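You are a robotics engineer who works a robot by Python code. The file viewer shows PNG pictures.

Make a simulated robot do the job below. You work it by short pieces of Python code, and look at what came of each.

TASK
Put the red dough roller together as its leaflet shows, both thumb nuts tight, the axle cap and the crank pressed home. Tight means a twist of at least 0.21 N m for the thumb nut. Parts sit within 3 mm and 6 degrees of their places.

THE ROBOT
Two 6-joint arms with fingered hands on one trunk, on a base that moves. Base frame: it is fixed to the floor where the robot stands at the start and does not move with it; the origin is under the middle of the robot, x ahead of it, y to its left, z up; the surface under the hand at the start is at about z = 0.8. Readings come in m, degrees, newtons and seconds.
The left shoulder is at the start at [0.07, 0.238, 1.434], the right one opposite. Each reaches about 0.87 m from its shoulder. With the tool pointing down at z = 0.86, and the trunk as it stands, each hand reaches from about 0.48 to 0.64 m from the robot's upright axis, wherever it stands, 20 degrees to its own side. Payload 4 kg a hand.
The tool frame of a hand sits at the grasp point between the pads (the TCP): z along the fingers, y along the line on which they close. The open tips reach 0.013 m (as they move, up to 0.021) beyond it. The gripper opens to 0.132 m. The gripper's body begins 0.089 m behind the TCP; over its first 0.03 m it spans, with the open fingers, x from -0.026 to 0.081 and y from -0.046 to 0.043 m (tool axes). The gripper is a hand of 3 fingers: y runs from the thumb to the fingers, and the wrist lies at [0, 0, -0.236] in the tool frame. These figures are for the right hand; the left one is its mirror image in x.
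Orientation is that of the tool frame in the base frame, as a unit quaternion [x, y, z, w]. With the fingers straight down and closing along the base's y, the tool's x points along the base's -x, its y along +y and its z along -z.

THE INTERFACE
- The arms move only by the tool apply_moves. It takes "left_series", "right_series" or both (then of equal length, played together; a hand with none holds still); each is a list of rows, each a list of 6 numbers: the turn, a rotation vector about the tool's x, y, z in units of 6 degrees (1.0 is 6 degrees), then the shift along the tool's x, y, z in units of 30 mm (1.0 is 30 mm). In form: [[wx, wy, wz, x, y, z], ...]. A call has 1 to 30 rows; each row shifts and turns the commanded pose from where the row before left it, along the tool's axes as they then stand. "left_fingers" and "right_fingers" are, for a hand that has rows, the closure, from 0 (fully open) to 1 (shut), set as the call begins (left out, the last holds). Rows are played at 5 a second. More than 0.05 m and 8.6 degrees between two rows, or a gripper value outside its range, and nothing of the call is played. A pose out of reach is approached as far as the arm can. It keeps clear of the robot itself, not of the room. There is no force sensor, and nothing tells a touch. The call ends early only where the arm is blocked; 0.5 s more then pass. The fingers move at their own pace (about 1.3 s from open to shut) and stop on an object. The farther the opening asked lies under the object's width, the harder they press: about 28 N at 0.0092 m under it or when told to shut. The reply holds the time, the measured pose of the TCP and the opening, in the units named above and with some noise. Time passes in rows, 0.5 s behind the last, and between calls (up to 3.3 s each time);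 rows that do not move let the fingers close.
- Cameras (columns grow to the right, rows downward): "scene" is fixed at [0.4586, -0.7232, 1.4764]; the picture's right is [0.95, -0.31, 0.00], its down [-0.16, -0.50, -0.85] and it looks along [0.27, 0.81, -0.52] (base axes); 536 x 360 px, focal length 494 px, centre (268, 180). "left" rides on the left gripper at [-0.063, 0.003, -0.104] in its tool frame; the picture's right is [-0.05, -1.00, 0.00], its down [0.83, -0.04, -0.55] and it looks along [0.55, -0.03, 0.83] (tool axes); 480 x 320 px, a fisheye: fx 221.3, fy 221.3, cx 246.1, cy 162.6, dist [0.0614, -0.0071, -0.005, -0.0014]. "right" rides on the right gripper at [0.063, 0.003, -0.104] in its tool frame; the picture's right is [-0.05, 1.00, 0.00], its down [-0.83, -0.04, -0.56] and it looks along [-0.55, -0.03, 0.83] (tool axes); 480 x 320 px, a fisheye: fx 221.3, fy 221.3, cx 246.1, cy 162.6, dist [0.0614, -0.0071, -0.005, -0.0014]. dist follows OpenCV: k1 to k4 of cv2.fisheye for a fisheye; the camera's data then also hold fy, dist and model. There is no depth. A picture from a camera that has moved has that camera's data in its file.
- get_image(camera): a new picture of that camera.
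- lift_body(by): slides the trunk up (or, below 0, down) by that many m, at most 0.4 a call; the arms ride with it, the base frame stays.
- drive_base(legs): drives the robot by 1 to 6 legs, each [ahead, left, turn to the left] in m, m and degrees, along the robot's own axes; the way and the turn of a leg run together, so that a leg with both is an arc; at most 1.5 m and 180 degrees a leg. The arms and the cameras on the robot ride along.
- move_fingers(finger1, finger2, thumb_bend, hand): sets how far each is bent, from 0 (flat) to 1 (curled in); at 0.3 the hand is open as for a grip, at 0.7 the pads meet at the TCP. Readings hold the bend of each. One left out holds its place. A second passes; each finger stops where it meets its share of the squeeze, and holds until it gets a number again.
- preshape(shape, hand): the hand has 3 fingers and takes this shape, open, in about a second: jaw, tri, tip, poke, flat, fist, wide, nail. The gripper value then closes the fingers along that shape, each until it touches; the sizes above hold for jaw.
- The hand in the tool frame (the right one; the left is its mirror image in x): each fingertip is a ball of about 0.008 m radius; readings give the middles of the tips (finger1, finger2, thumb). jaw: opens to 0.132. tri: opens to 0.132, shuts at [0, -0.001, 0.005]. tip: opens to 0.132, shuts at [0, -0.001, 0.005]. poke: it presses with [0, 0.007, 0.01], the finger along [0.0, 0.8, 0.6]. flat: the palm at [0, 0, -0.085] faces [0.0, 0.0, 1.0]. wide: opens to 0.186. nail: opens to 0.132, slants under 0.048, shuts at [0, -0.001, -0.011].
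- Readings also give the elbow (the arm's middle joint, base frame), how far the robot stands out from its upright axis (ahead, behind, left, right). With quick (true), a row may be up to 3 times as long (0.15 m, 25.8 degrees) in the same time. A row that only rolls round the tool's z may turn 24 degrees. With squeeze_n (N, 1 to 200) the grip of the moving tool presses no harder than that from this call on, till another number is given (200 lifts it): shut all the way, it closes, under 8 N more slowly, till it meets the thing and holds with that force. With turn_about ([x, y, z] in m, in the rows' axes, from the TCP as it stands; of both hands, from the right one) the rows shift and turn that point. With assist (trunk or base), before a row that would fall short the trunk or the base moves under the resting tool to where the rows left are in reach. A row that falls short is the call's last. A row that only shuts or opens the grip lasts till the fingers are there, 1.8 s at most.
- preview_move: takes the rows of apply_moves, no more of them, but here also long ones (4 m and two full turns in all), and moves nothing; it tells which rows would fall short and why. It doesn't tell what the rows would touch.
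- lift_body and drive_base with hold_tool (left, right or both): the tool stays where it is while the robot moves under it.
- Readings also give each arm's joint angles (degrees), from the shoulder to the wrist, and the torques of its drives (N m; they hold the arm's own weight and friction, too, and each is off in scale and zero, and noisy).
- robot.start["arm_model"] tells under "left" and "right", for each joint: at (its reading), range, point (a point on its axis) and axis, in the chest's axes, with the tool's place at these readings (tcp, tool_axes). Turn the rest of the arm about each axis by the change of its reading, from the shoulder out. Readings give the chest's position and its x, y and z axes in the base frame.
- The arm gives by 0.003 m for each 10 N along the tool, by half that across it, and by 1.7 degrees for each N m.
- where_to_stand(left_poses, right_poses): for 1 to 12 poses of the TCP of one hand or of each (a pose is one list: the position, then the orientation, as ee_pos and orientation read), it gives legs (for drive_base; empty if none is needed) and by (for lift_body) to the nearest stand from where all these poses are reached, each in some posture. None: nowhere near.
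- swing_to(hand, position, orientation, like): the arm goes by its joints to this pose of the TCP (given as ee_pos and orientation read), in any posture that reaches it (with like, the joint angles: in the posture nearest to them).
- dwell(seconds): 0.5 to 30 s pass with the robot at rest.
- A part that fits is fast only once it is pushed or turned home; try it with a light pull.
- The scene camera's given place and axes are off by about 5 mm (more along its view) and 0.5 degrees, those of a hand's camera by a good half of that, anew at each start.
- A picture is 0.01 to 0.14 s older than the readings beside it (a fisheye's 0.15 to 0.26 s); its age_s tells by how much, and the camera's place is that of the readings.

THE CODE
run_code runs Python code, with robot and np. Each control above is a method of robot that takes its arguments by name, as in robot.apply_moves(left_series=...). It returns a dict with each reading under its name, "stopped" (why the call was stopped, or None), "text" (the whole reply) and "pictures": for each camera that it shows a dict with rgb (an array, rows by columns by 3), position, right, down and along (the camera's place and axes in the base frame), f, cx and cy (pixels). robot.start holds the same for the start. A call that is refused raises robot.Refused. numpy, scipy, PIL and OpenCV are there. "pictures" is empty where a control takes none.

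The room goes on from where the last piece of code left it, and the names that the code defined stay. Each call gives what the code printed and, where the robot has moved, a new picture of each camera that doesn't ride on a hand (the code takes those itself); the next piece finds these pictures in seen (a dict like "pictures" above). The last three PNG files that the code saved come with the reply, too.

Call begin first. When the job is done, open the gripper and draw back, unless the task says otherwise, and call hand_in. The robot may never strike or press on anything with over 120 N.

Request:
begin()

```text
The code runs in /workdir/runs/start0.
time: 0.0
left_ee_pos: [0.4248, 0.4, 1.0954]
left_orientation: [0.0, 1.0, -0.001, -0.001]
left_gripper_width: 0.1319
left_shape: jaw
left_bend: [0.3, 0.3, 0.3]
left_fingertips: [[-0.0118, 0.0739, 0.0048], [0.0117, 0.0741, 0.0045], [-0.0004, -0.0747, 0.0033]]
left_joint angles: [9.2, 45.9, 0.0, 113.4, 51.3, -114.7, 108.3]
left_joint torques: [7.41, 8.35, 0.5, 2.64, -0.01, 0.05, 0.09]
left_elbow: [0.1362, 0.4681, 1.2179]
right_ee_pos: [0.614, -0.0896, 1.0953]
right_orientation: [0.0, 1.0, 0.0, 0.0]
right_gripper_width: 0.1318
right_shape: jaw
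right_bend: [0.3, 0.3, 0.3]
right_fingertips: [[0.0123, 0.0741, 0.0055], [-0.0118, 0.073, 0.0058], [0.0004, -0.0758, 0.0037]]
right_joint angles: [46.2, -17.7, 0.0, 64.8, -13.1, -111.8, -82.0]
right_joint torques: [14.86, -3.35, -0.12, 5.9, -0.13, -0.05, 0.24]
right_elbow: [0.3099, -0.142, 1.2442]
trunk travel left (down, up): [-0.88, 0.06]
robot x, y, heading: [-0.0003, -0.0032, -0.1]
stands out: [0.657, 0.235, 0.546, 0.305]
chest position: [0.004, 0.0022, 1.4338]
chest axes: [[1.0, 0.0, -0.0027], [0.0, 1.0, -0.0013], [0.0027, 0.0013, 1.0]]
at 0 s; pictures: scene
```

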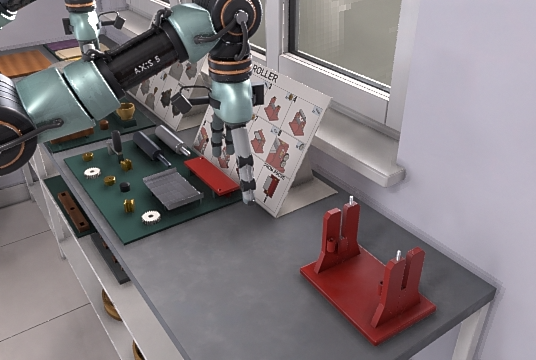

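```python
import numpy as np, cv2, json
from PIL import Image
print(robot.start.keys())
print(robot.start['arm_model'])
def save(p,name,scale=2):
    im=Image.fromarray(p['rgb'])
    im=im.resize((int(im.width*scale),int(im.height*scale)),Image.LANCZOS); im.save(name)
for c in ['scene','left','right']:
    r=robot.get_image(camera=c)
    print(r.keys())
    p=r['pictures'][c]
    print({k:v for k,v in p.items() if k!='rgb'})
    save(p,c+'.png',2.5)
```

```text
dict_keys(['stopped', 'text', 'time', 'left_ee_pos', 'left_orientation', 'left_gripper_width', 'left_shape', 'left_bend', 'left_fingertips', 'left_joint angles', 'left_joint torques', 'left_elbow', 'right_ee_pos', 'right_orientation', 'right_gripper_width', 'right_shape', 'right_bend', 'right_fingertips', 'right_joint angles', 'right_joint torques', 'right_elbow', 'trunk travel left (down, up)', 'robot x, y, heading', 'stands out', 'chest position', 'chest axes', 'pictures', 'arm_model'])
{'left': {'at': [9.23, 45.89, 0.0, 113.38, 51.31, -114.74, 108.27], 'range': [[-66.0, 170.0], [-23.0, 147.0], [0.0, 0.0], [2.0, 144.0], [-164.0, 164.0], [-115.0, 115.0], [-172.0, 172.0]], 'point': [[0.0661, 0.1661, 0.0008], [0.0661, 0.2359, 0.0009], [0.077, 0.305, -0.065], [0.132, 0.4663, -0.214], [0.2337, 0.4572, -0.1883], [0.4183, 0.396, -0.0979], [0.4185, 0.3961, -0.1529]], 'axis': [[0.0, -1.0, -0.0013], [0.9866, -0.0002, 0.1631], [0.0, 0.0, 0.0], [0.1171, -0.6951, -0.7093], [-0.8606, 0.2855, -0.4218], [-0.3137, -0.9495, -0.0026], [-0.0042, -0.0014, 1.0]], 'slides': [False, False, False, False, False, False, False], 'tcp': [0.4193, 0.3963, -0.3342], 'tool_axes': [[-1.0, 0.0002, -0.0042], [0.0002, 1.0, 0.0014], [0.0042, 0.0014, -1.0]]}, 'right': {'at': [46.23, -17.69, 0.0, 64.81, -13.07, -111.81, -81.97], 'range': [[-66.0, 170.0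], [-23.0, 147.0], [0.0, 0.0], [2.0, 144.0], [-164.0, 164.0], [-115.0, 115.0], [-172.0, 172.0]], 'point': [[0.0661, -0.1697, 0.0004], [0.0661, -0.2395, 0.0003], [0.1324, -0.2102, -0.0628], [0.3078, -0.1418, -0.1885], [0.4104, -0.1205, -0.1776], [0.6072, -0.0929, -0.097], [0.6075, -0.0928, -0.152]], 'axis': [[0.0, -1.0, -0.0013], [-0.6898, 0.0009, -0.724], [0.0, 0.0, 0.0], [0.2201, -0.9524, -0.2108], [0.9177, 0.1289, 0.3757], [0.1396, -0.9902, -0.0012], [0.0043, 0.0019, -1.0]], 'slides': [False, False, False, False, False, False, False], 'tcp': [0.6082, -0.0924, -0.3333], 'tool_axes': [[-1.0, 0.0001, -0.0043], [0.0001, 1.0, 0.0019], [0.0043, 0.0019, -1.0]]}}
dict_keys(['stopped', 'text', 'taken', 'pictures'])
{'position': array([ 0.4586, -0.7232,  1.4764]), 'right': array([ 0.9499, -0.3125,  0.    ]), 'down': array([-0.1631, -0.496 , -0.8529]), 'along': array([ 0.2665,  0.8102, -0.5221]), 'f': 494.5, 'cx': 268.0, 'cy': 180.0, 'age_s': 0.115}
dict_keys(['stopped', 'text', 'taken', 'pictures'])
{'position': array([0.4872, 0.4015, 1.2002]), 'right': array([ 5.150e-02, -9.987e-01,  6.000e-04]), 'down': array([-0.8291, -0.0425,  0.5574]), 'along': array([-0.5568, -0.0292, -0.8302]), 'f': 221.3, 'cx': 246.1, 'cy': 162.6, 'fy': 221.3, 'dist': array([ 0.0614, -0.0071, -0.005 , -0.0014]), 'model': 'fisheye', 'age_s': 0.206}
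dict_keys(['stopped', 'text', 'taken', 'pictures'])
{'position': array([ 0.5508, -0.0853,  1.2019]), 'right': array([5.210e-02, 9.986e-01, 3.000e-04]), 'down': array([ 0.8311, -0.0435,  0.5544]), 'along': array([ 0.5536, -0.0286, -0.8323]), 'f': 221.3, 'cx': 246.1, 'cy': 162.6, 'fy': 221.3, 'dist': array([ 0.0614, -0.0071, -0.005 , -0.0014]), 'model': 'fisheye', 'age_s': 0.232}
at 0 s; pictures: scene.png, left.png, right.png
```

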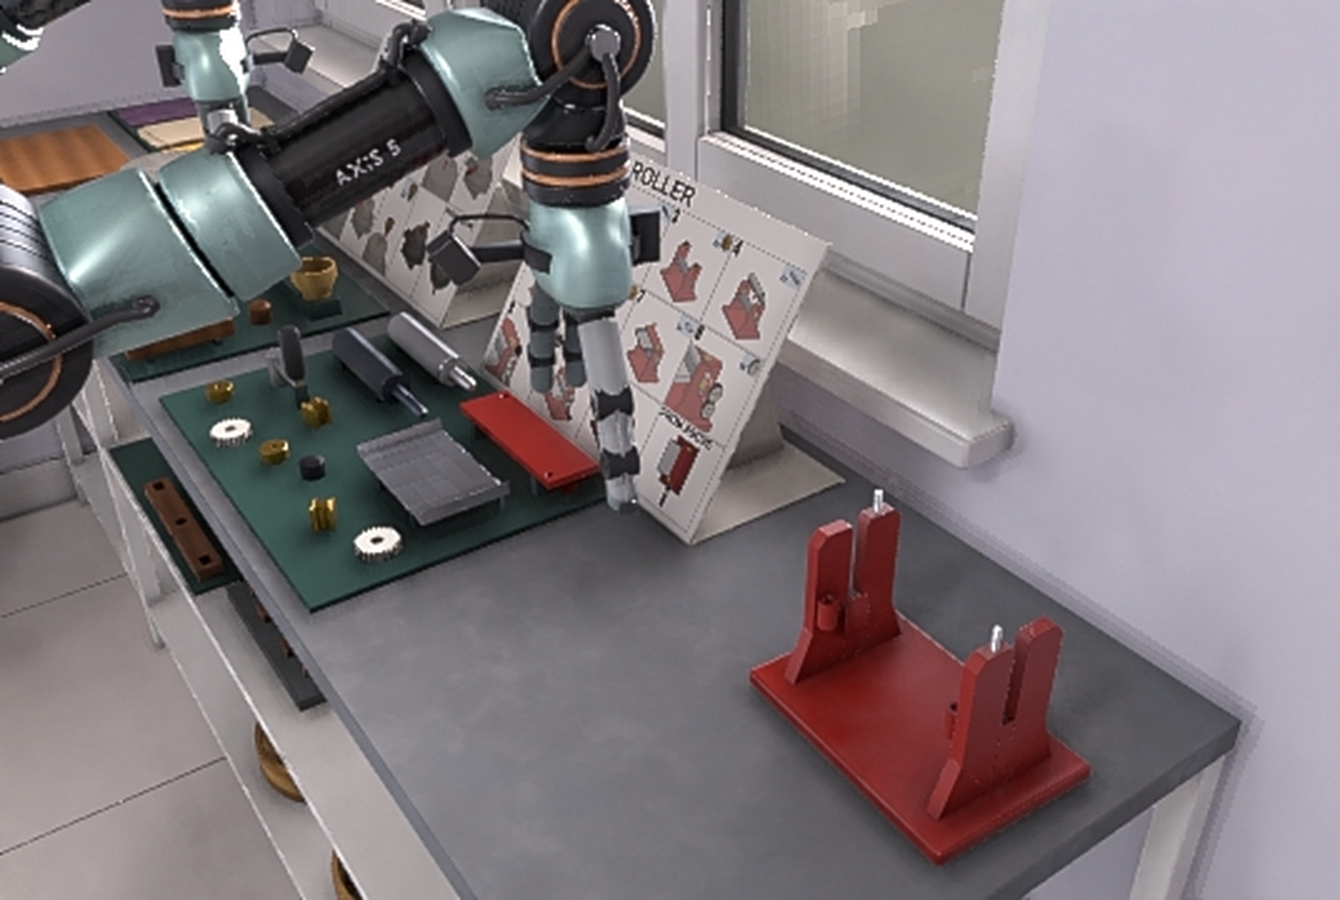

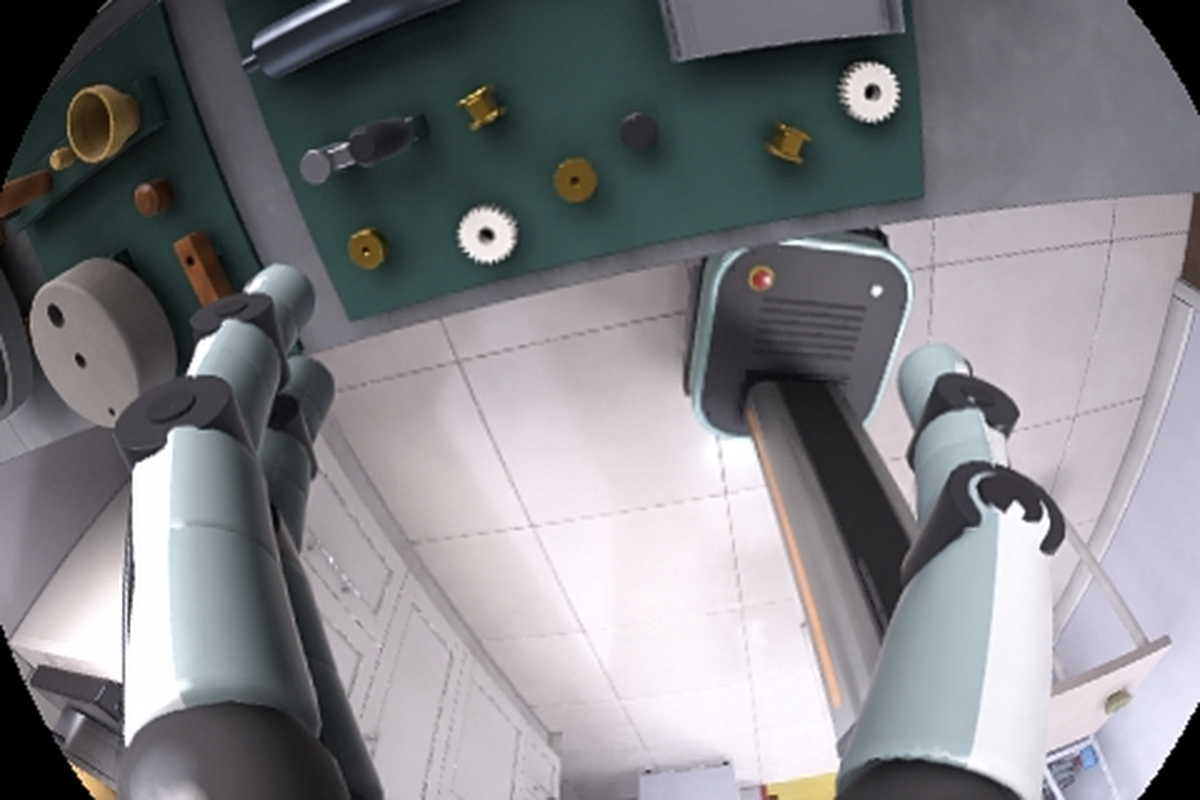

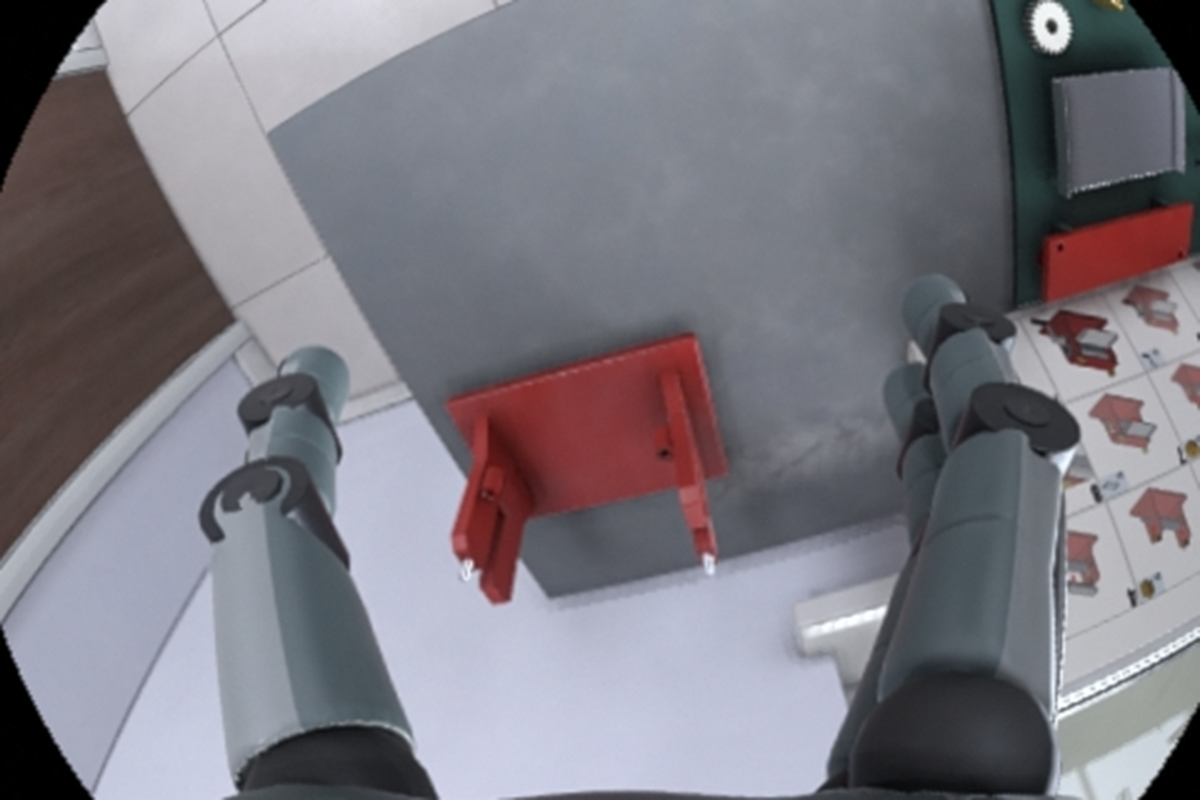

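```python
from scipy.spatial.transform import Rotation as Rot, Slerp
np.set_printoptions(precision=4,suppress=True,linewidth=160)
S={'last':robot.start}
def cam(c):
    return robot.get_image(camera=c)['pictures'][c]
def camR(p): return np.stack([p['right'],p['down'],p['along']],1)
def proj(p,P):
    P=np.asarray(P,float); sh=P.shape[:-1]; P=P.reshape(-1,3)
    q=(P-p['position'])@camR(p)
    if p.get('model')=='fisheye':
        r=np.hypot(q[:,0],q[:,1]); th=np.arctan2(r,q[:,2]); k=p['dist']
        thc=np.minimum(th,1.45)
        td=thc*(1+k[0]*thc**2+k[1]*thc**4+k[2]*thc**6+k[3]*thc**8)+(th-thc)*5
        s=td/np.maximum(r,1e-12)
        uv=np.stack([p['f']*q[:,0]*s+p['cx'],p['fy']*q[:,1]*s+p['cy']],1)
    else:
        z=np.maximum(q[:,2],1e-6)
        uv=np.stack([p['f']*q[:,0]/z+p['cx'],p['f']*q[:,1]/z+p['cy']],1)
    return uv.reshape(sh+(2,))
def ray(p,u,v):
    x=(u-p['cx'])/p['f']; y=(v-p['cy'])/p['f']
    if p.get('model')=='fisheye':
        td=np.hypot(x,y); th=td; k=p['dist']
        for i in range(20):
            th=th-(th*(1+k[0]*th**2+k[1]*th**4+k[2]*th**6+k[3]*th**8)-td)/(1+3*k[0]*th**2+5*k[1]*th**4+7*k[2]*th**6+9*k[3]*th**8)
        s=np.sin(th)/max(td,1e-12); d=np.array([x*s,y*s,np.cos(th)])
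    else:
        d=np.array([x,y,1.]); d/=np.linalg.norm(d)
    return camR(p)@d
def onz(p,u,v,z):
    d=ray(p,u,v); t=(z-p['position'][2])/d[2]; return p['position']+t*d
def tri(obs):
    A=np.zeros((3,3)); b=np.zeros(3)
    for p,u,v in obs:
        d=ray(p,u,v); M=np.eye(3)-np.outer(d,d); A+=M; b+=M@p['position']
    X=np.linalg.solve(A,b)
    return X,[np.round(proj(p,X)-np.array([u,v]),1) for p,u,v in obs]
def sample(p,P):
    uv=proj(p,P).astype(np.float32)
    return cv2.remap(p['rgb'],uv[...,0],uv[...,1],cv2.INTER_CUBIC,borderMode=cv2.BORDER_CONSTANT)
def topdown(p,z,x0,x1,y0,y1,res=0.001,grid=0.05,name=None):
    # picture: up=+x, left=+y
    xs=np.arange(x1,x0,-res); ys=np.arange(y1,y0,-res)
    X,Y=np.meshgrid(xs,ys,indexing='ij')
    im=sample(p,np.stack([X,Y,np.full_like(X,z)],-1)).copy()
    if grid:
        for gx in np.arange(np.ceil(x0/grid)*grid,x1,grid):
            r=int(round((x1-gx)/res)); ov=im.copy(); cv2.line(ov,(0,r),(im.shape[1],r),(0,255,255),1); im=cv2.addWeighted(ov,.3,im,.7,0); cv2.putText(im,'%.3f'%gx,(2,r-2),0,0.4,(255,255,0),1)
        for gy in np.arange(np.ceil(y0/grid)*grid,y1,grid):
            c=int(round((y1-gy)/res)); ov=im.copy(); cv2.line(ov,(c,0),(c,im.shape[0]),(0,255,255),1); im=cv2.addWeighted(ov,.3,im,.7,0); cv2.putText(im,'%.3f'%gy,(c+2,12),0,0.4,(255,255,0),1)
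    if name: Image.fromarray(im).save(name)
    return im
ps,pl,pr=cam('scene'),cam('left'),cam('right')
topdown(ps,0.8,0.25,1.1,-0.45,0.8,name='a.png',grid=0.1);topdown(pl,0.8,0.25,1.1,-0.45,0.8,name='b.png',grid=0.1);topdown(pr,0.8,0.25,1.1,-0.45,0.8,name='c.png',grid=0.1)
print(tri([(ps,377/2.5,541/2.5),(pl,871/2.5,92/2.5),(pr,1050/2.5,26/2.5)]))
print(tri([(ps,879/2.5,492/2.5),(pr,709/2.5,570/2.5)]))
print(tri([(ps,997/2.5,628/2.5),(pr,466/2.5,577/2.5)]))
```

```text
(array([0.4918, 0.2308, 0.8221]), [array([-0.2, -1.4]), array([-0.6,  2.2]), array([-1.8,  1.6])])
(array([ 0.8485, -0.0365,  0.9631]), [array([-0.6,  1.1]), array([0.4, 1.3])])
(array([ 0.8485, -0.204 ,  0.964 ]), [array([-0.9,  1.2]), array([0.3, 1.3])])
at 0 s; pictures: a.png, b.png, c.png
```

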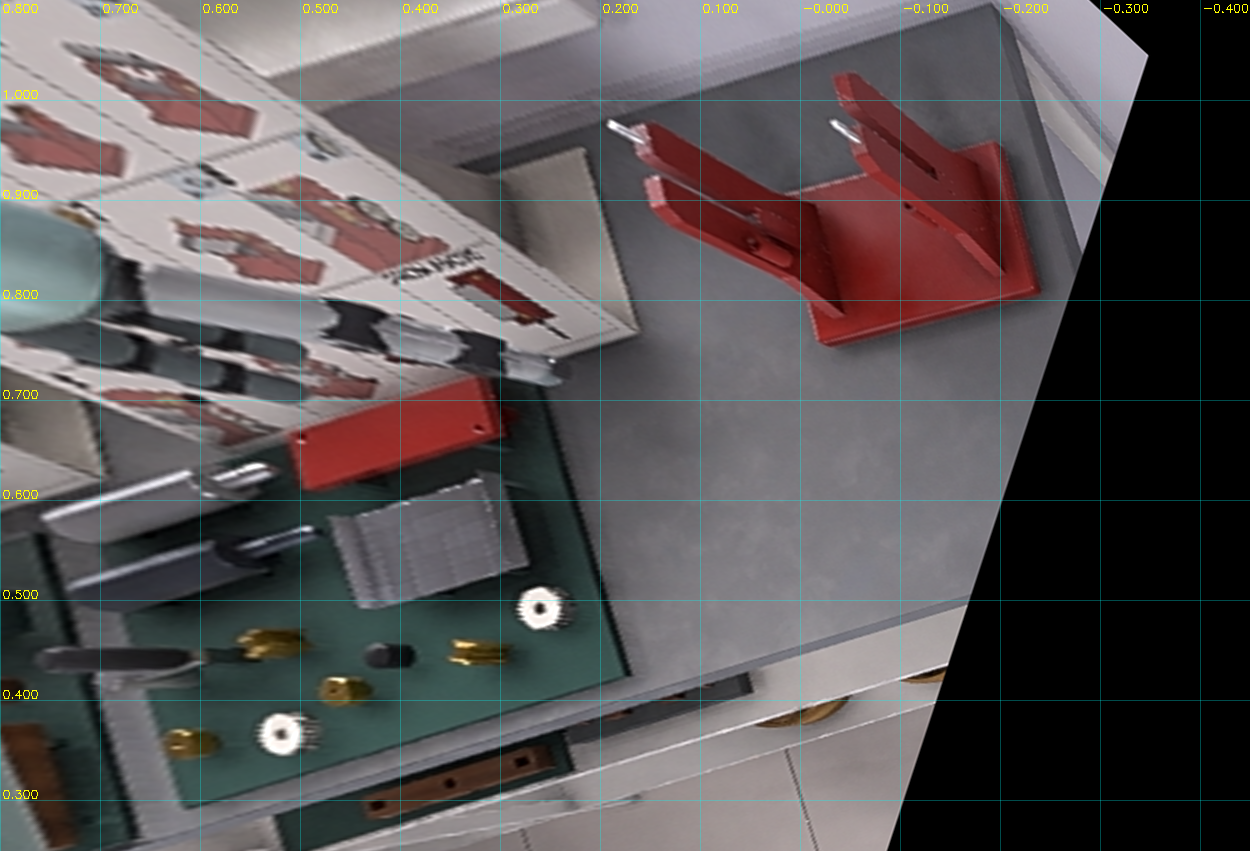

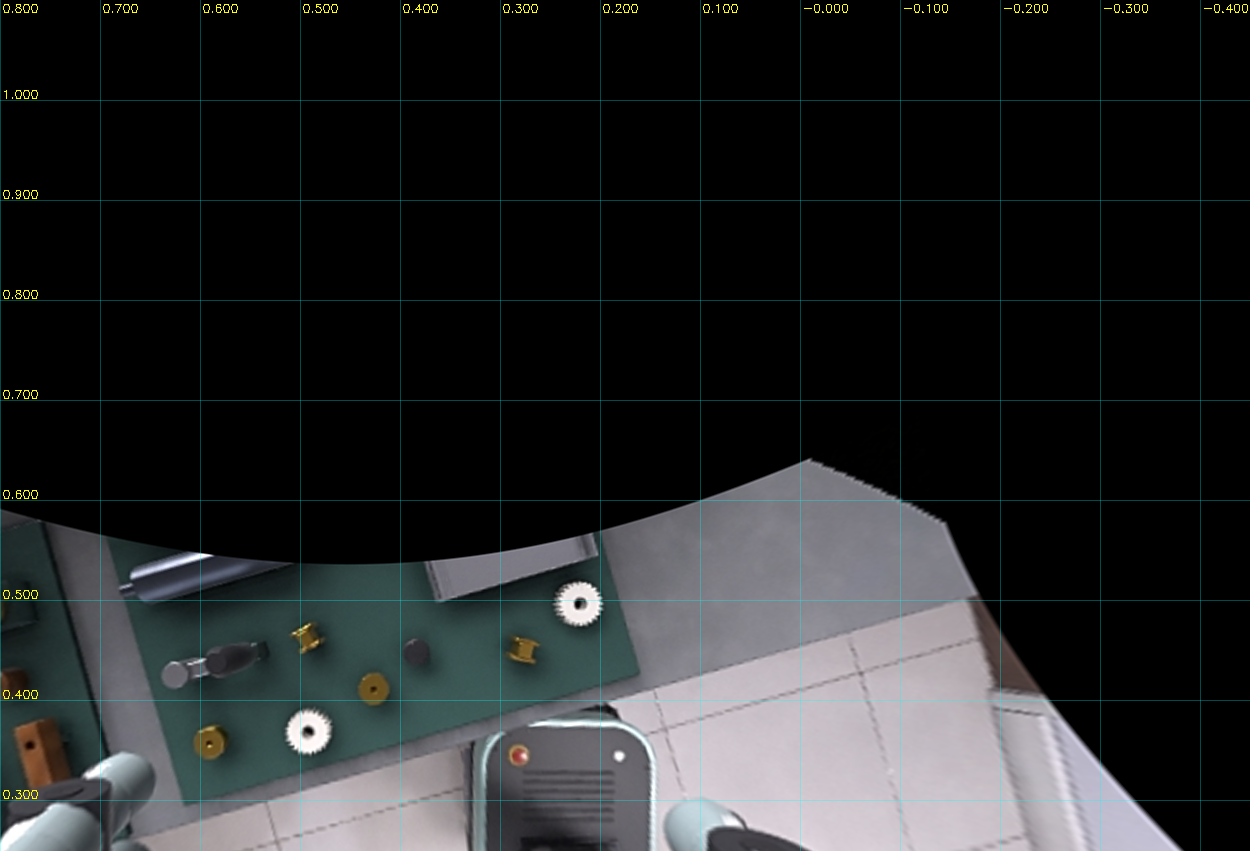

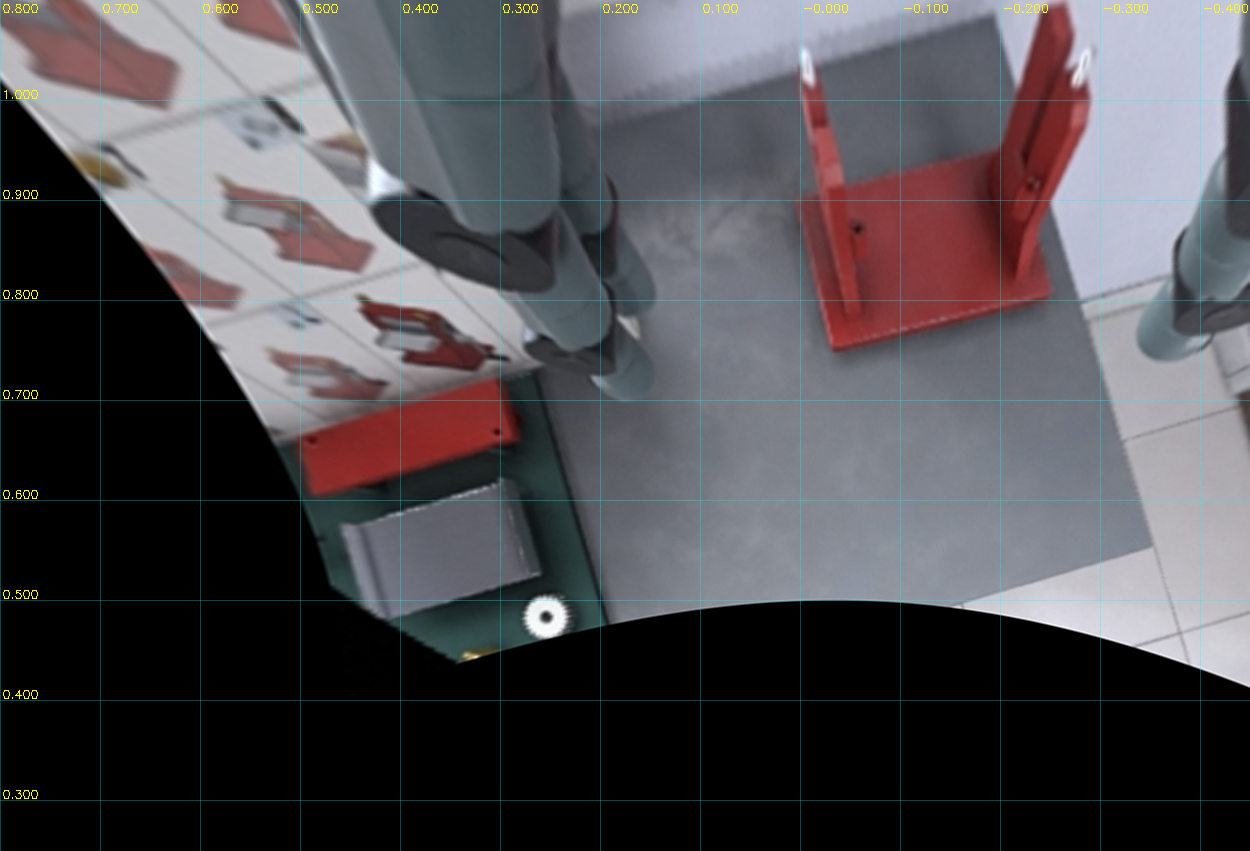

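```python
AM=robot.start['arm_model']
IDX=[0,1,3,4,5,6]
def fk_chest(h,q):
    m=AM[h]; R=np.eye(3); t=np.zeros(3); pts=[]
    for i in range(7):
        if i==2: continue
        a=np.array(m['axis'][i]); a=a/np.linalg.norm(a); p=np.array(m['point'][i])
        pts.append(R@p+t)
        Ri=Rot.from_rotvec(a*np.radians(q[i]-m['at'][i])).as_matrix()
        t=R@(p-Ri@p)+t; R=R@Ri
    return R@np.array(m['tcp'])+t, R@np.array(m['tool_axes']).T, pts
def chest(r=None):
    r=r or S['last']; return np.array(r['chest position']), np.array(r['chest axes']).T
from scipy.optimize import least_squares
def ik(h,pos,R,q0=None,ch=None):
    cp,cR=ch or chest()
    p=cR.T@(np.array(pos)-cp); Rc=cR.T@R
    q0=np.array(q0 if q0 is not None else S['last'][h+'_joint angles'],float)
    rg=np.array(AM[h]['range'])[IDX]
    def f(x):
        q=np.zeros(7); q[IDX]=x; pp,RR,_=fk_chest(h,q)
        return np.r_[(pp-p)*1000, Rot.from_matrix(RR@Rc.T).as_rotvec()*200]
    s=least_squares(f,np.clip(q0[IDX],rg[:,0]+.01,rg[:,1]-.01),bounds=(rg[:,0],rg[:,1]),max_nfev=60)
    q=np.zeros(7); q[IDX]=s.x
    return q, np.linalg.norm(s.fun)
def pose(h,r=None):
    r=r or S['last']; return np.array(r[h+'_ee_pos']), Rot.from_quat(r[h+'_orientation']).as_matrix()
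def upd(r):
    S['last']=r
    if r.get('stopped'): print('STOPPED:',r['stopped'])
    return r
def Rz(d): return Rot.from_euler('z',d,degrees=True).as_matrix()
def Ry(d): return Rot.from_euler('y',d,degrees=True).as_matrix()
def Rx(d): return Rot.from_euler('x',d,degrees=True).as_matrix()
R0=np.diag([-1.,1,-1])
CMD={h:pose(h) for h in ['left','right']}
def rows_between(p0,Ra,p1,Rb,step=0.04,astep=8.0,nmin=1):
    rv=Rot.from_matrix(Ra.T@Rb).as_rotvec(); ang=np.degrees(np.linalg.norm(rv))
    n=int(max(nmin,np.ceil(np.linalg.norm(p1-p0)/step-1e-9),np.ceil(ang/astep-1e-9)))
    rows=[]; Rc=Ra.copy(); dR=Rot.from_rotvec(rv/n).as_matrix()
    for i in range(n):
        d=Rc.T@((p1-p0)/n)
        rows.append(list(np.degrees(rv/n)/6)+list(d/0.03)); Rc=Rc@dR
    return rows
def st(h):
    r=S['last']; p,R=pose(h); pc,Rc=CMD[h]
    print(h,'t=%.1f'%r['time'],'pos',p,'err mm',np.round((p-pc)*1000,1),'rot err',np.round(np.degrees(Rot.from_matrix(R@Rc.T).as_rotvec()),2),'w',r[h+'_gripper_width'],'q',r[h+'_joint angles'])
def go(h,p=None,R=None,f=None,step=0.04,astep=8.0,nmin=1,show=True,**kw):
    p0,Ra=CMD[h]
    p=p0 if p is None else np.array(p,float); R=Ra if R is None else R
    rows=rows_between(p0,Ra,p,R,step,astep,nmin)
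    for i in range(0,len(rows),30):
        a={h+'_series':[list(map(float,x)) for x in rows[i:i+30]]}
        if f is not None: a[h+'_fingers']=float(f)
        r=upd(robot.apply_moves(**a,**kw))
        if r['stopped']:
            print(r['text'][:400]); CMD[h]=pose(h); break
    else: CMD[h]=(p,R)
    if show: st(h)
    return r
for h in ['left','right']:
    pp,RR,_=fk_chest(h,S['last'][h+'_joint angles']); cp,cR=chest(); print(cR@pp+cp, pose(h)[0])
# view pose
for yaw in [15,]:
  for tilt in [0,20,30,40]:
    R=Rz(yaw)@Ry(-tilt)@R0
    print(tilt,R[:,2],ik('right',[0.58,0.15,1.08],R))
    R=Rz(yaw)@Ry(-tilt)@R0@Rz(180)
    print(tilt,R[:,2],ik('left',[0.55,0.30,1.08],R,q0=[9,45,0,113,51,-100,-60]))
```

```text
[0.4224 0.3981 1.0979] [0.4248 0.4    1.0954]
[ 0.6111 -0.0906  1.0987] [ 0.614  -0.0896  1.0953]
0 [ 0.  0. -1.] (array([ 75.0713, -23.    ,   0.    ,   2.    ,  15.7759, -78.9727, -85.8101]), np.float64(98.78781926818425))
0 [ 0.  0. -1.] (array([  29.3845,   11.3446,    0.    ,   89.9207,   12.526 , -115.    ,  -74.4748]), np.float64(20.95207734109098))
20 [ 0.3304  0.0885 -0.9397] (array([ 73.9278, -23.    ,   0.    ,   2.    ,  15.8411, -69.0179, -91.8036]), np.float64(117.02530464172729))
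20 [ 0.3304  0.0885 -0.9397] (array([  18.3313,    9.2244,    0.    ,  107.3265,    4.3225, -106.2416,  -74.4892]), np.float64(3.2183482149425126e-13))
30 [ 0.483   0.1294 -0.866 ] (array([ 42.0589, -23.    ,   0.    ,  55.4197,  10.9625, -81.5717, -99.0178]), np.float64(131.54308035955438))
30 [ 0.483   0.1294 -0.866 ] (array([ 11.1001,   8.1837,   0.    , 114.0275,   0.3573, -96.1331, -74.3696]), np.float64(1.4393623998079818e-13))
40 [ 0.6209  0.1664 -0.766 ] (array([  28.5205,  -23.    ,    0.    ,   71.4827,   15.2432,  -73.3743, -110.4017]), np.float64(137.61389587041344))
40 [ 0.6209  0.1664 -0.766 ] (array([  3.7456,   6.595 ,   0.    , 118.5882,  -4.1959, -83.7794, -74.131 ]), np.float64(2.213506629560897e-13))
at 0 s; pictures: none, as the robot has not moved
```

```python
go('left',[0.46,0.33,1.08],Rz(-80)@R0)
go('left',[0.50,0.30,1.08],Rz(-165)@R0)
go('left',[0.56,0.30,1.06],Rz(15)@Ry(-30)@R0@Rz(180))
pl=cam('left'); save(pl,'a.png',2.5)
```

```text
left t=0.8 pos [0.4269 0.395  1.0955] err mm [-33.1  65.   15.5] rot err [-0.5  -0.22 72.66] w 0.1319 q [9.5, 44.5, 0.0, 113.5, 50.2, -115.1, 100.8]
left t=3.6 pos [0.4681 0.4233 1.0929] err mm [-31.9 123.3  12.9] rot err [-0.45 -0.31 72.41] w 0.1319 q [16.9, 41.3, 0.0, 102.4, 44.7, -115.2, 6.6]
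left t=4.6 pos [0.467  0.4254 1.0939] err mm [-93.  125.4  33.9] rot err [-25.59  19.58  70.78] w 0.1319 q [16.7, 41.6, 0.0, 102.7, 45.0, -115.1, 7.0]
at 5 s; pictures: scene, a.png
```

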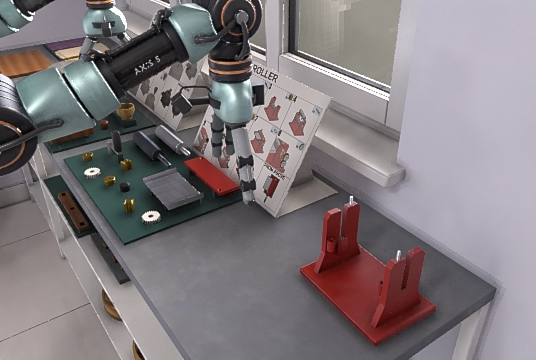

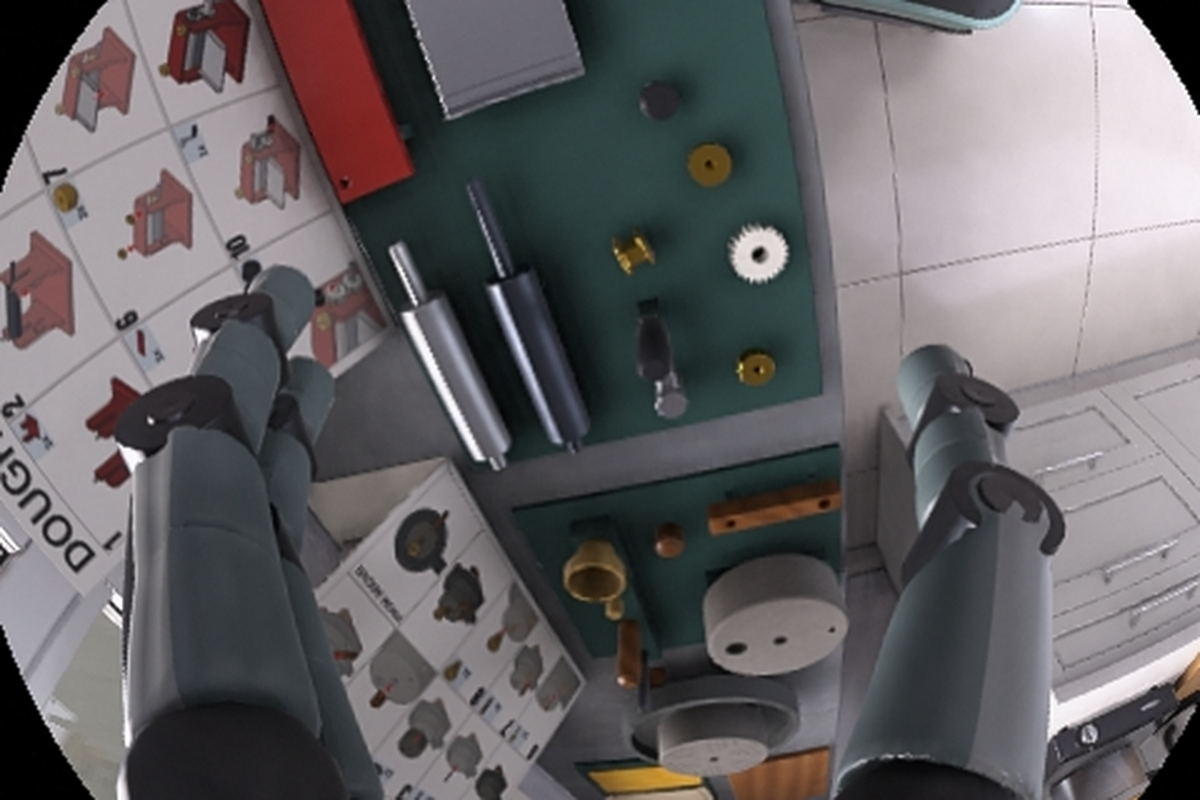

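```python
print(S['last']['text'])
CMD['left']=pose('left')
p0,Ra=CMD['left']
rows=rows_between(p0,Ra,np.array([0.55,0.30,1.06]),Rz(15)@Ry(-30)@R0@Rz(180))
r=robot.preview_move(left_series=rows); print(r)
```

```text
time: 4.6
left_ee_pos: [0.467, 0.4254, 1.0939]
left_orientation: [0.721, 0.693, 0.003, 0.005]
left_gripper_width: 0.1319
left_shape: jaw
left_bend: [0.3, 0.3, 0.3]
left_fingertips: [[-0.0118, 0.0739, 0.0048], [0.0117, 0.0741, 0.0045], [-0.0004, -0.0747, 0.0033]]
left_joint angles: [16.7, 41.6, 0.0, 102.7, 45.0, -115.1, 7.0]
left_joint torques: [8.31, 8.15, 0.59, 3.24, 0.13, 0.09, 0.09]
left_elbow: [0.1697, 0.4489, 1.214]
left hand out of reach, approached as far as the arm can: row 1 (row 1: joint 5 at its end (1 is at the shoulder); short by 0.014 m and 7.0 degrees)
right_ee_pos: [0.6152, -0.0897, 1.0964]
right_orientation: [0.0, 1.0, 0.0, 0.0]
right_gripper_width: 0.1318
right_shape: jaw
right_bend: [0.3, 0.3, 0.3]
right_fingertips: [[0.0123, 0.0741, 0.0055], [-0.0118, 0.073, 0.0058], [0.0004, -0.0758, 0.0037]]
right_joint angles: [46.2, -17.7, 0.0, 64.8, -13.1, -111.8, -82.0]
right_joint torques: [14.8, -3.51, -0.21, 5.45, -0.1, -0.07, 0.21]
right_elbow: [0.3099, -0.142, 1.2442]
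left joints allow a turn about the tool's z of: [170.0, -160.0]
trunk travel left (down, up): [-0.88, 0.06]
robot x, y, heading: [-0.0003, -0.0032, -0.1]
stands out: [0.657, 0.235, 0.524, 0.305]
chest position: [0.0043, 0.0022, 1.4338]
chest axes: [[1.0, 0.0, -0.0029], [0.0, 1.0, -0.0012], [0.0029, 0.0012, 1.0]]
{'stopped': None, 'text': 'every row is in reach\nleft fingertips at the last pose, as now bent (base frame): [[0.561, 0.226, 1.049], [0.581, 0.231, 1.061], [0.532, 0.372, 1.056]]', 'every row is in reach': '', 'left fingertips at the last pose, as now bent (base frame)': [[0.561, 0.226, 1.049], [0.581, 0.231, 1.061], [0.532, 0.372, 1.056]], 'pictures': {}}
at 5 s; pictures: scene
```

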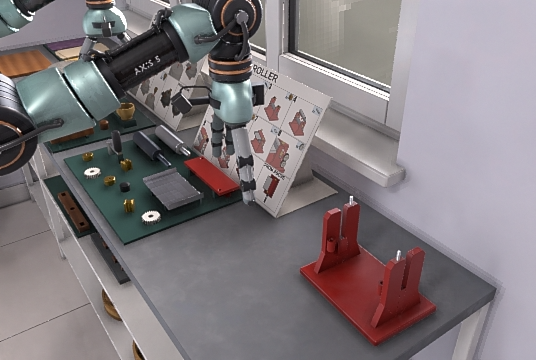

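```python
class Short(Exception): pass
def extra(r):
    return [l for l in r['text'].split('\n') if any(k in l for k in ['reach','block','short','stop','bump','touch','slip','back'])]
def play(h,rows,f=None,check=True,**kw):
    rows=[list(map(float,x)) for x in rows]
    if check:
        pv=robot.preview_move(**{h+'_series':rows[:30]})
        if 'every row is in reach' not in pv['text']:
            raise Short('PREVIEW: '+pv['text'])
    a={h+'_series':rows}
    if f is not None: a[h+'_fingers']=float(f)
    r=upd(robot.apply_moves(**a,**kw))
    ex=extra(r)
    if r['stopped'] or any('out of reach' in l or 'short' in l for l in ex):
        CMD[h]=pose(h); print(ex); st(h); raise Short(str(r['stopped'])+str(ex))
    if ex: print(ex)
    return r
def go(h,p=None,R=None,f=None,step=0.04,astep=8.0,nmin=1,show=True,check=True,**kw):
    p0,Ra=CMD[h]
    p=p0 if p is None else np.array(p,float); R=Ra if R is None else R
    rows=rows_between(p0,Ra,p,R,step,astep,nmin); n=len(rows)
    sl=Slerp([0,1],Rot.from_matrix([Ra,R]))
    for i in range(0,n,30):
        r=play(h,rows[i:i+30],f,check,**kw)
        a=min(i+30,n)/n; CMD[h]=(p0+(p-p0)*a,sl(a).as_matrix())
    if show: st(h)
    return r
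go('left',[0.55,0.30,1.06],Rz(15)@Ry(-30)@R0@Rz(180))
pl=cam('left'); save(pl,'a.png',2.5)
```

```text
left t=7.0 pos [0.5496 0.2998 1.06  ] err mm [-0.4 -0.2  0. ] rot err [ 0.45 -0.23 -0.13] w 0.1319 q [8.7, 7.7, 0.0, 113.2, -0.4, -92.5, -74.6]
at 7 s; pictures: scene, a.png
```

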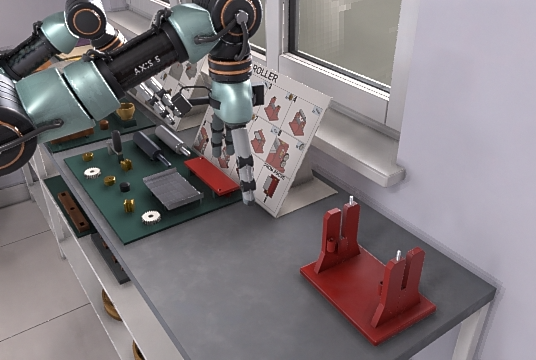

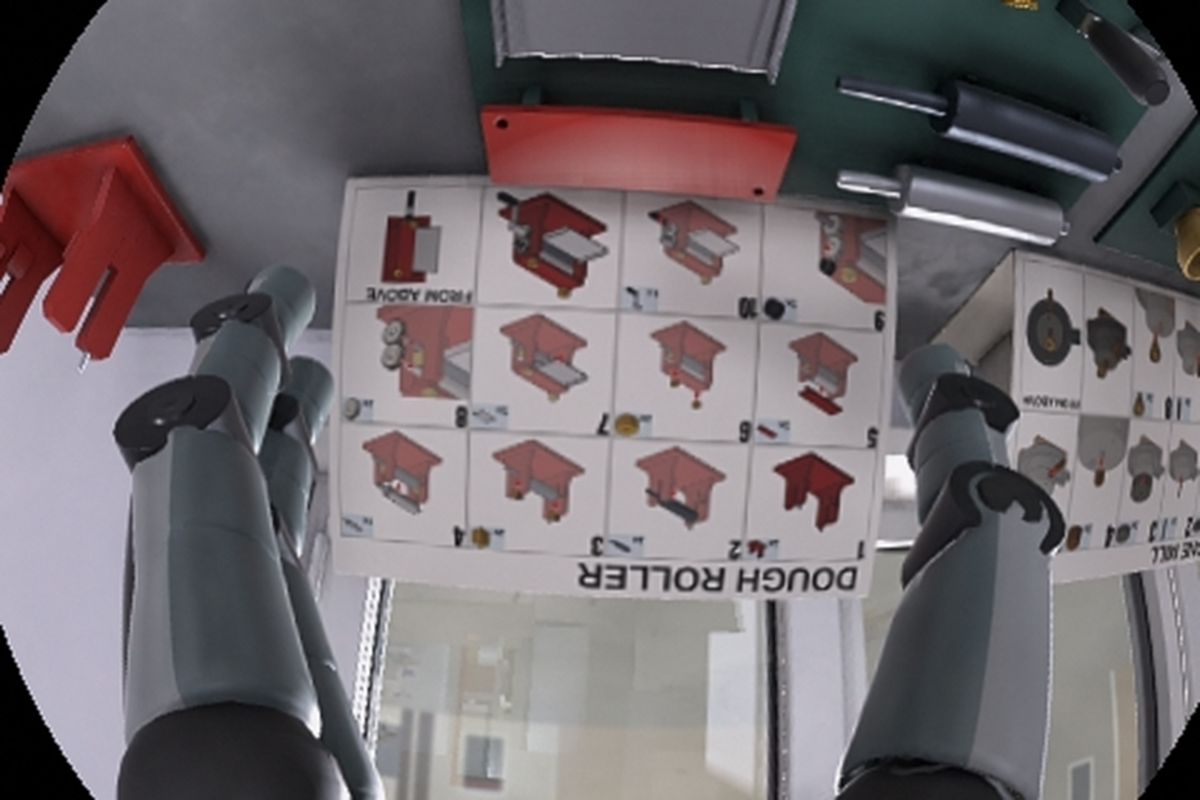

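```python
A,e=tri([(ps,691/2.5,544/2.5),(pl,346/2.5,178/2.5)]);print(A,e)
B,e=tri([(ps,831/2.5,245/2.5),(pl,335/2.5,574/2.5)]);print(B,e)
Cc=onz(pl,895/2.5,211/2.5,A[2]); D=onz(pl,866/2.5,598/2.5,B[2]); print(Cc,D)
ux=A-Cc; print(np.degrees(np.arctan2(ux[1],ux[0])),np.linalg.norm(ux),np.linalg.norm(B-A),(B-A)/np.linalg.norm(B-A))
```

```text
[0.7607 0.1459 0.8066] [array([-1.7,  2. ]), array([0.3, 3.2])]
[0.9018 0.1816 1.0698] [array([-0.1,  1. ]), array([0.3, 1. ])]
[0.6506 0.5533 0.8066] [0.8242 0.6119 1.0698]
-74.88235029108981 0.4220744677884926 0.30075715438646766 [0.4692 0.119  0.875 ]
at 7 s; pictures: none, as the robot has not moved
```

```python
LU=Rz(15)@np.array([0,-1.,0]); LV=Rz(15)@np.array([np.sin(np.radians(29)),0,np.cos(np.radians(29))]); LN=np.cross(LU,LV); print(LN)
LO=A-LU*0.42
def leafimg(p,u0,u1,v0,v1,res=0.0002):
    us=np.arange(u0,u1,res); vs=np.arange(v1,v0,-res); U,V=np.meshgrid(us,vs)
    return sample(p,LO+U[...,None]*LU+V[...,None]*LV)
RL=Rz(15)@Ry(-30)@R0@Rz(180)
LP={}
def leafshot(u,v,d=0.055):
    go('left',LO+LU*u+LV*v+LN*d,RL); robot.dwell(seconds=0.5)
    LP[(u,v)]=cam('left'); return LP[(u,v)]
for u in [0.06,0.16,0.26,0.36]:
    print(ik('left',LO+LU*u+LV*0.215+LN*0.055,RL))
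ims=[]
for u in [0.06,0.16,0.26,0.36]:
    p=leafshot(u,0.215); ims.append(leafimg(p,u-0.06,u+0.06,0.165,0.275,0.00018))
Image.fromarray(np.hstack(ims[:2])).save('a.png');Image.fromarray(np.hstack(ims[2:])).save('b.png')
```

```text
[-0.8448 -0.2264  0.4848]
(array([ 50.3973,  23.7473,   0.    ,  33.9311,  17.6585, -57.0279, -95.4221]), np.float64(4.873586709199931e-13))
(array([ 49.3791,  14.3655,   0.    ,  39.5688,   7.055 , -59.9383, -85.4095]), np.float64(1.0221384109305004e-11))
(array([ 54.4323,   4.5586,   0.    ,  32.1366,  -3.8766, -57.3059, -76.7631]), np.float64(2.944827659287021e-13))
(array([ 65.3648,  -4.1656,   0.    ,  10.7582, -14.3653, -46.4623, -64.7356]), np.float64(10.409568882852))
left t=9.6 pos [0.7231 0.5066 1.0211] err mm [ 1.4 -1.5 -0.2] rot err [ 0.08 -0.17 -0.11] w 0.1319 q [47.8, 24.0, 0.0, 39.3, 17.7, -59.3, -93.9]
left t=11.2 pos [0.7501 0.4101 1.0207] err mm [ 2.5 -1.4 -0.6] rot err [ 0.19 -0.15 -0.08] w 0.1319 q [47.6, 14.3, 0.0, 43.5, 6.8, -61.6, -84.7]
left t=12.7 pos [0.7736 0.3113 1.0224] err mm [ 0.1 -3.6  1.1] rot err [ 0.19 -0.15 -0.08] w 0.1319 q [51.5, 4.1, 0.0, 38.3, -4.4, -60.2, -76.4]
Traceback (most recent call last):
  File "code8", line 16, in <module>
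    p=leafshot(u,0.215); ims.append(leafimg(p,u-0.06,u+0.06,0.165,0.275,0.00018))
  File "code8", line 10, in leafshot
    go('left',LO+LU*u+LV*v+LN*d,RL); robot.dwell(seconds=0.5)
    ~~^^^^^^^^^^^^^^^^^^^^^^^^^^^^^
  File "code6", line 25, in go
    r=play(h,rows[i:i+30],f,check,**kw)
  File "code6", line 10, in play
    raise Short('PREVIEW: '+pv['text'])
Short: PREVIEW: left hand would fall short: row 3 (row 3: the arm is stretched; short by 0.025 m and 0.0 degrees; the last pose is in reach with the trunk moved by -0.05 m; with assist the robot looks for a place from which the rows are in reach)
left fingertips at the last pose, as now bent (base frame): [[0.81, 0.145, 1.01], [0.83, 0.15, 1.022], [0.781, 0.291, 1.018]]
at 13 s; pictures: scene
```

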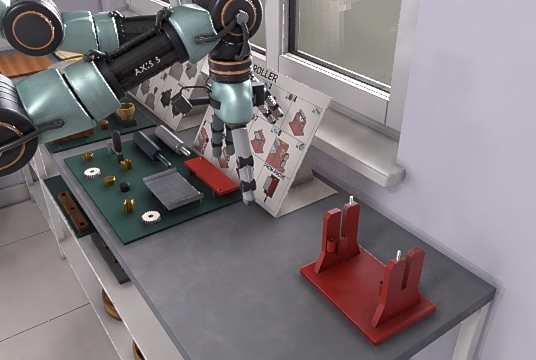

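```python
Image.fromarray(np.hstack(ims[:2])).save('a.png');Image.fromarray(leafimg(LP[(0.26,0.215)],0.2,0.43,0.165,0.275,0.00018)).save('b.png'); save(LP[(0.16,0.215)],'c.png')
print(S['last']['text'])
```

```text
time: 12.7
left_ee_pos: [0.7736, 0.3113, 1.0224]
left_orientation: [0.957, 0.125, 0.258, -0.035]
left_gripper_width: 0.1319
left_shape: jaw
left_bend: [0.3, 0.3, 0.3]
left_fingertips: [[-0.0118, 0.0739, 0.0048], [0.0117, 0.0741, 0.0045], [-0.0004, -0.0747, 0.0033]]
left_joint angles: [51.5, 4.1, 0.0, 38.3, -4.4, -60.2, -76.4]
left_joint torques: [15.12, 0.87, 0.62, 4.3, 0.02, 0.56, 0.06]
left_elbow: [0.3372, 0.2604, 1.2581]
right_ee_pos: [0.6155, -0.0902, 1.0969]
right_orientation: [0.0, 1.0, 0.0, 0.0]
right_gripper_width: 0.1318
right_shape: jaw
right_bend: [0.3, 0.3, 0.3]
right_fingertips: [[0.0123, 0.0741, 0.0055], [-0.0118, 0.073, 0.0058], [0.0004, -0.0758, 0.0037]]
right_joint angles: [46.1, -17.8, 0.0, 65.2, -13.3, -112.0, -82.0]
right_joint torques: [14.24, -3.91, -0.08, 6.04, -0.09, -0.1, 0.2]
right_elbow: [0.3114, -0.1412, 1.2433]
left joints allow a turn about the tool's z of: [90.0, -240.0]
trunk travel left (down, up): [-0.88, 0.06]
robot x, y, heading: [-0.0003, -0.0032, -0.1]
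stands out: [0.817, 0.235, 0.398, 0.307]
chest position: [0.0057, -0.0009, 1.4347]
chest axes: [[1.0, 0.0001, -0.0038], [-0.0001, 1.0, -0.0001], [0.0038, 0.0001, 1.0]]
at 13 s; pictures: a.png, b.png, c.png
```

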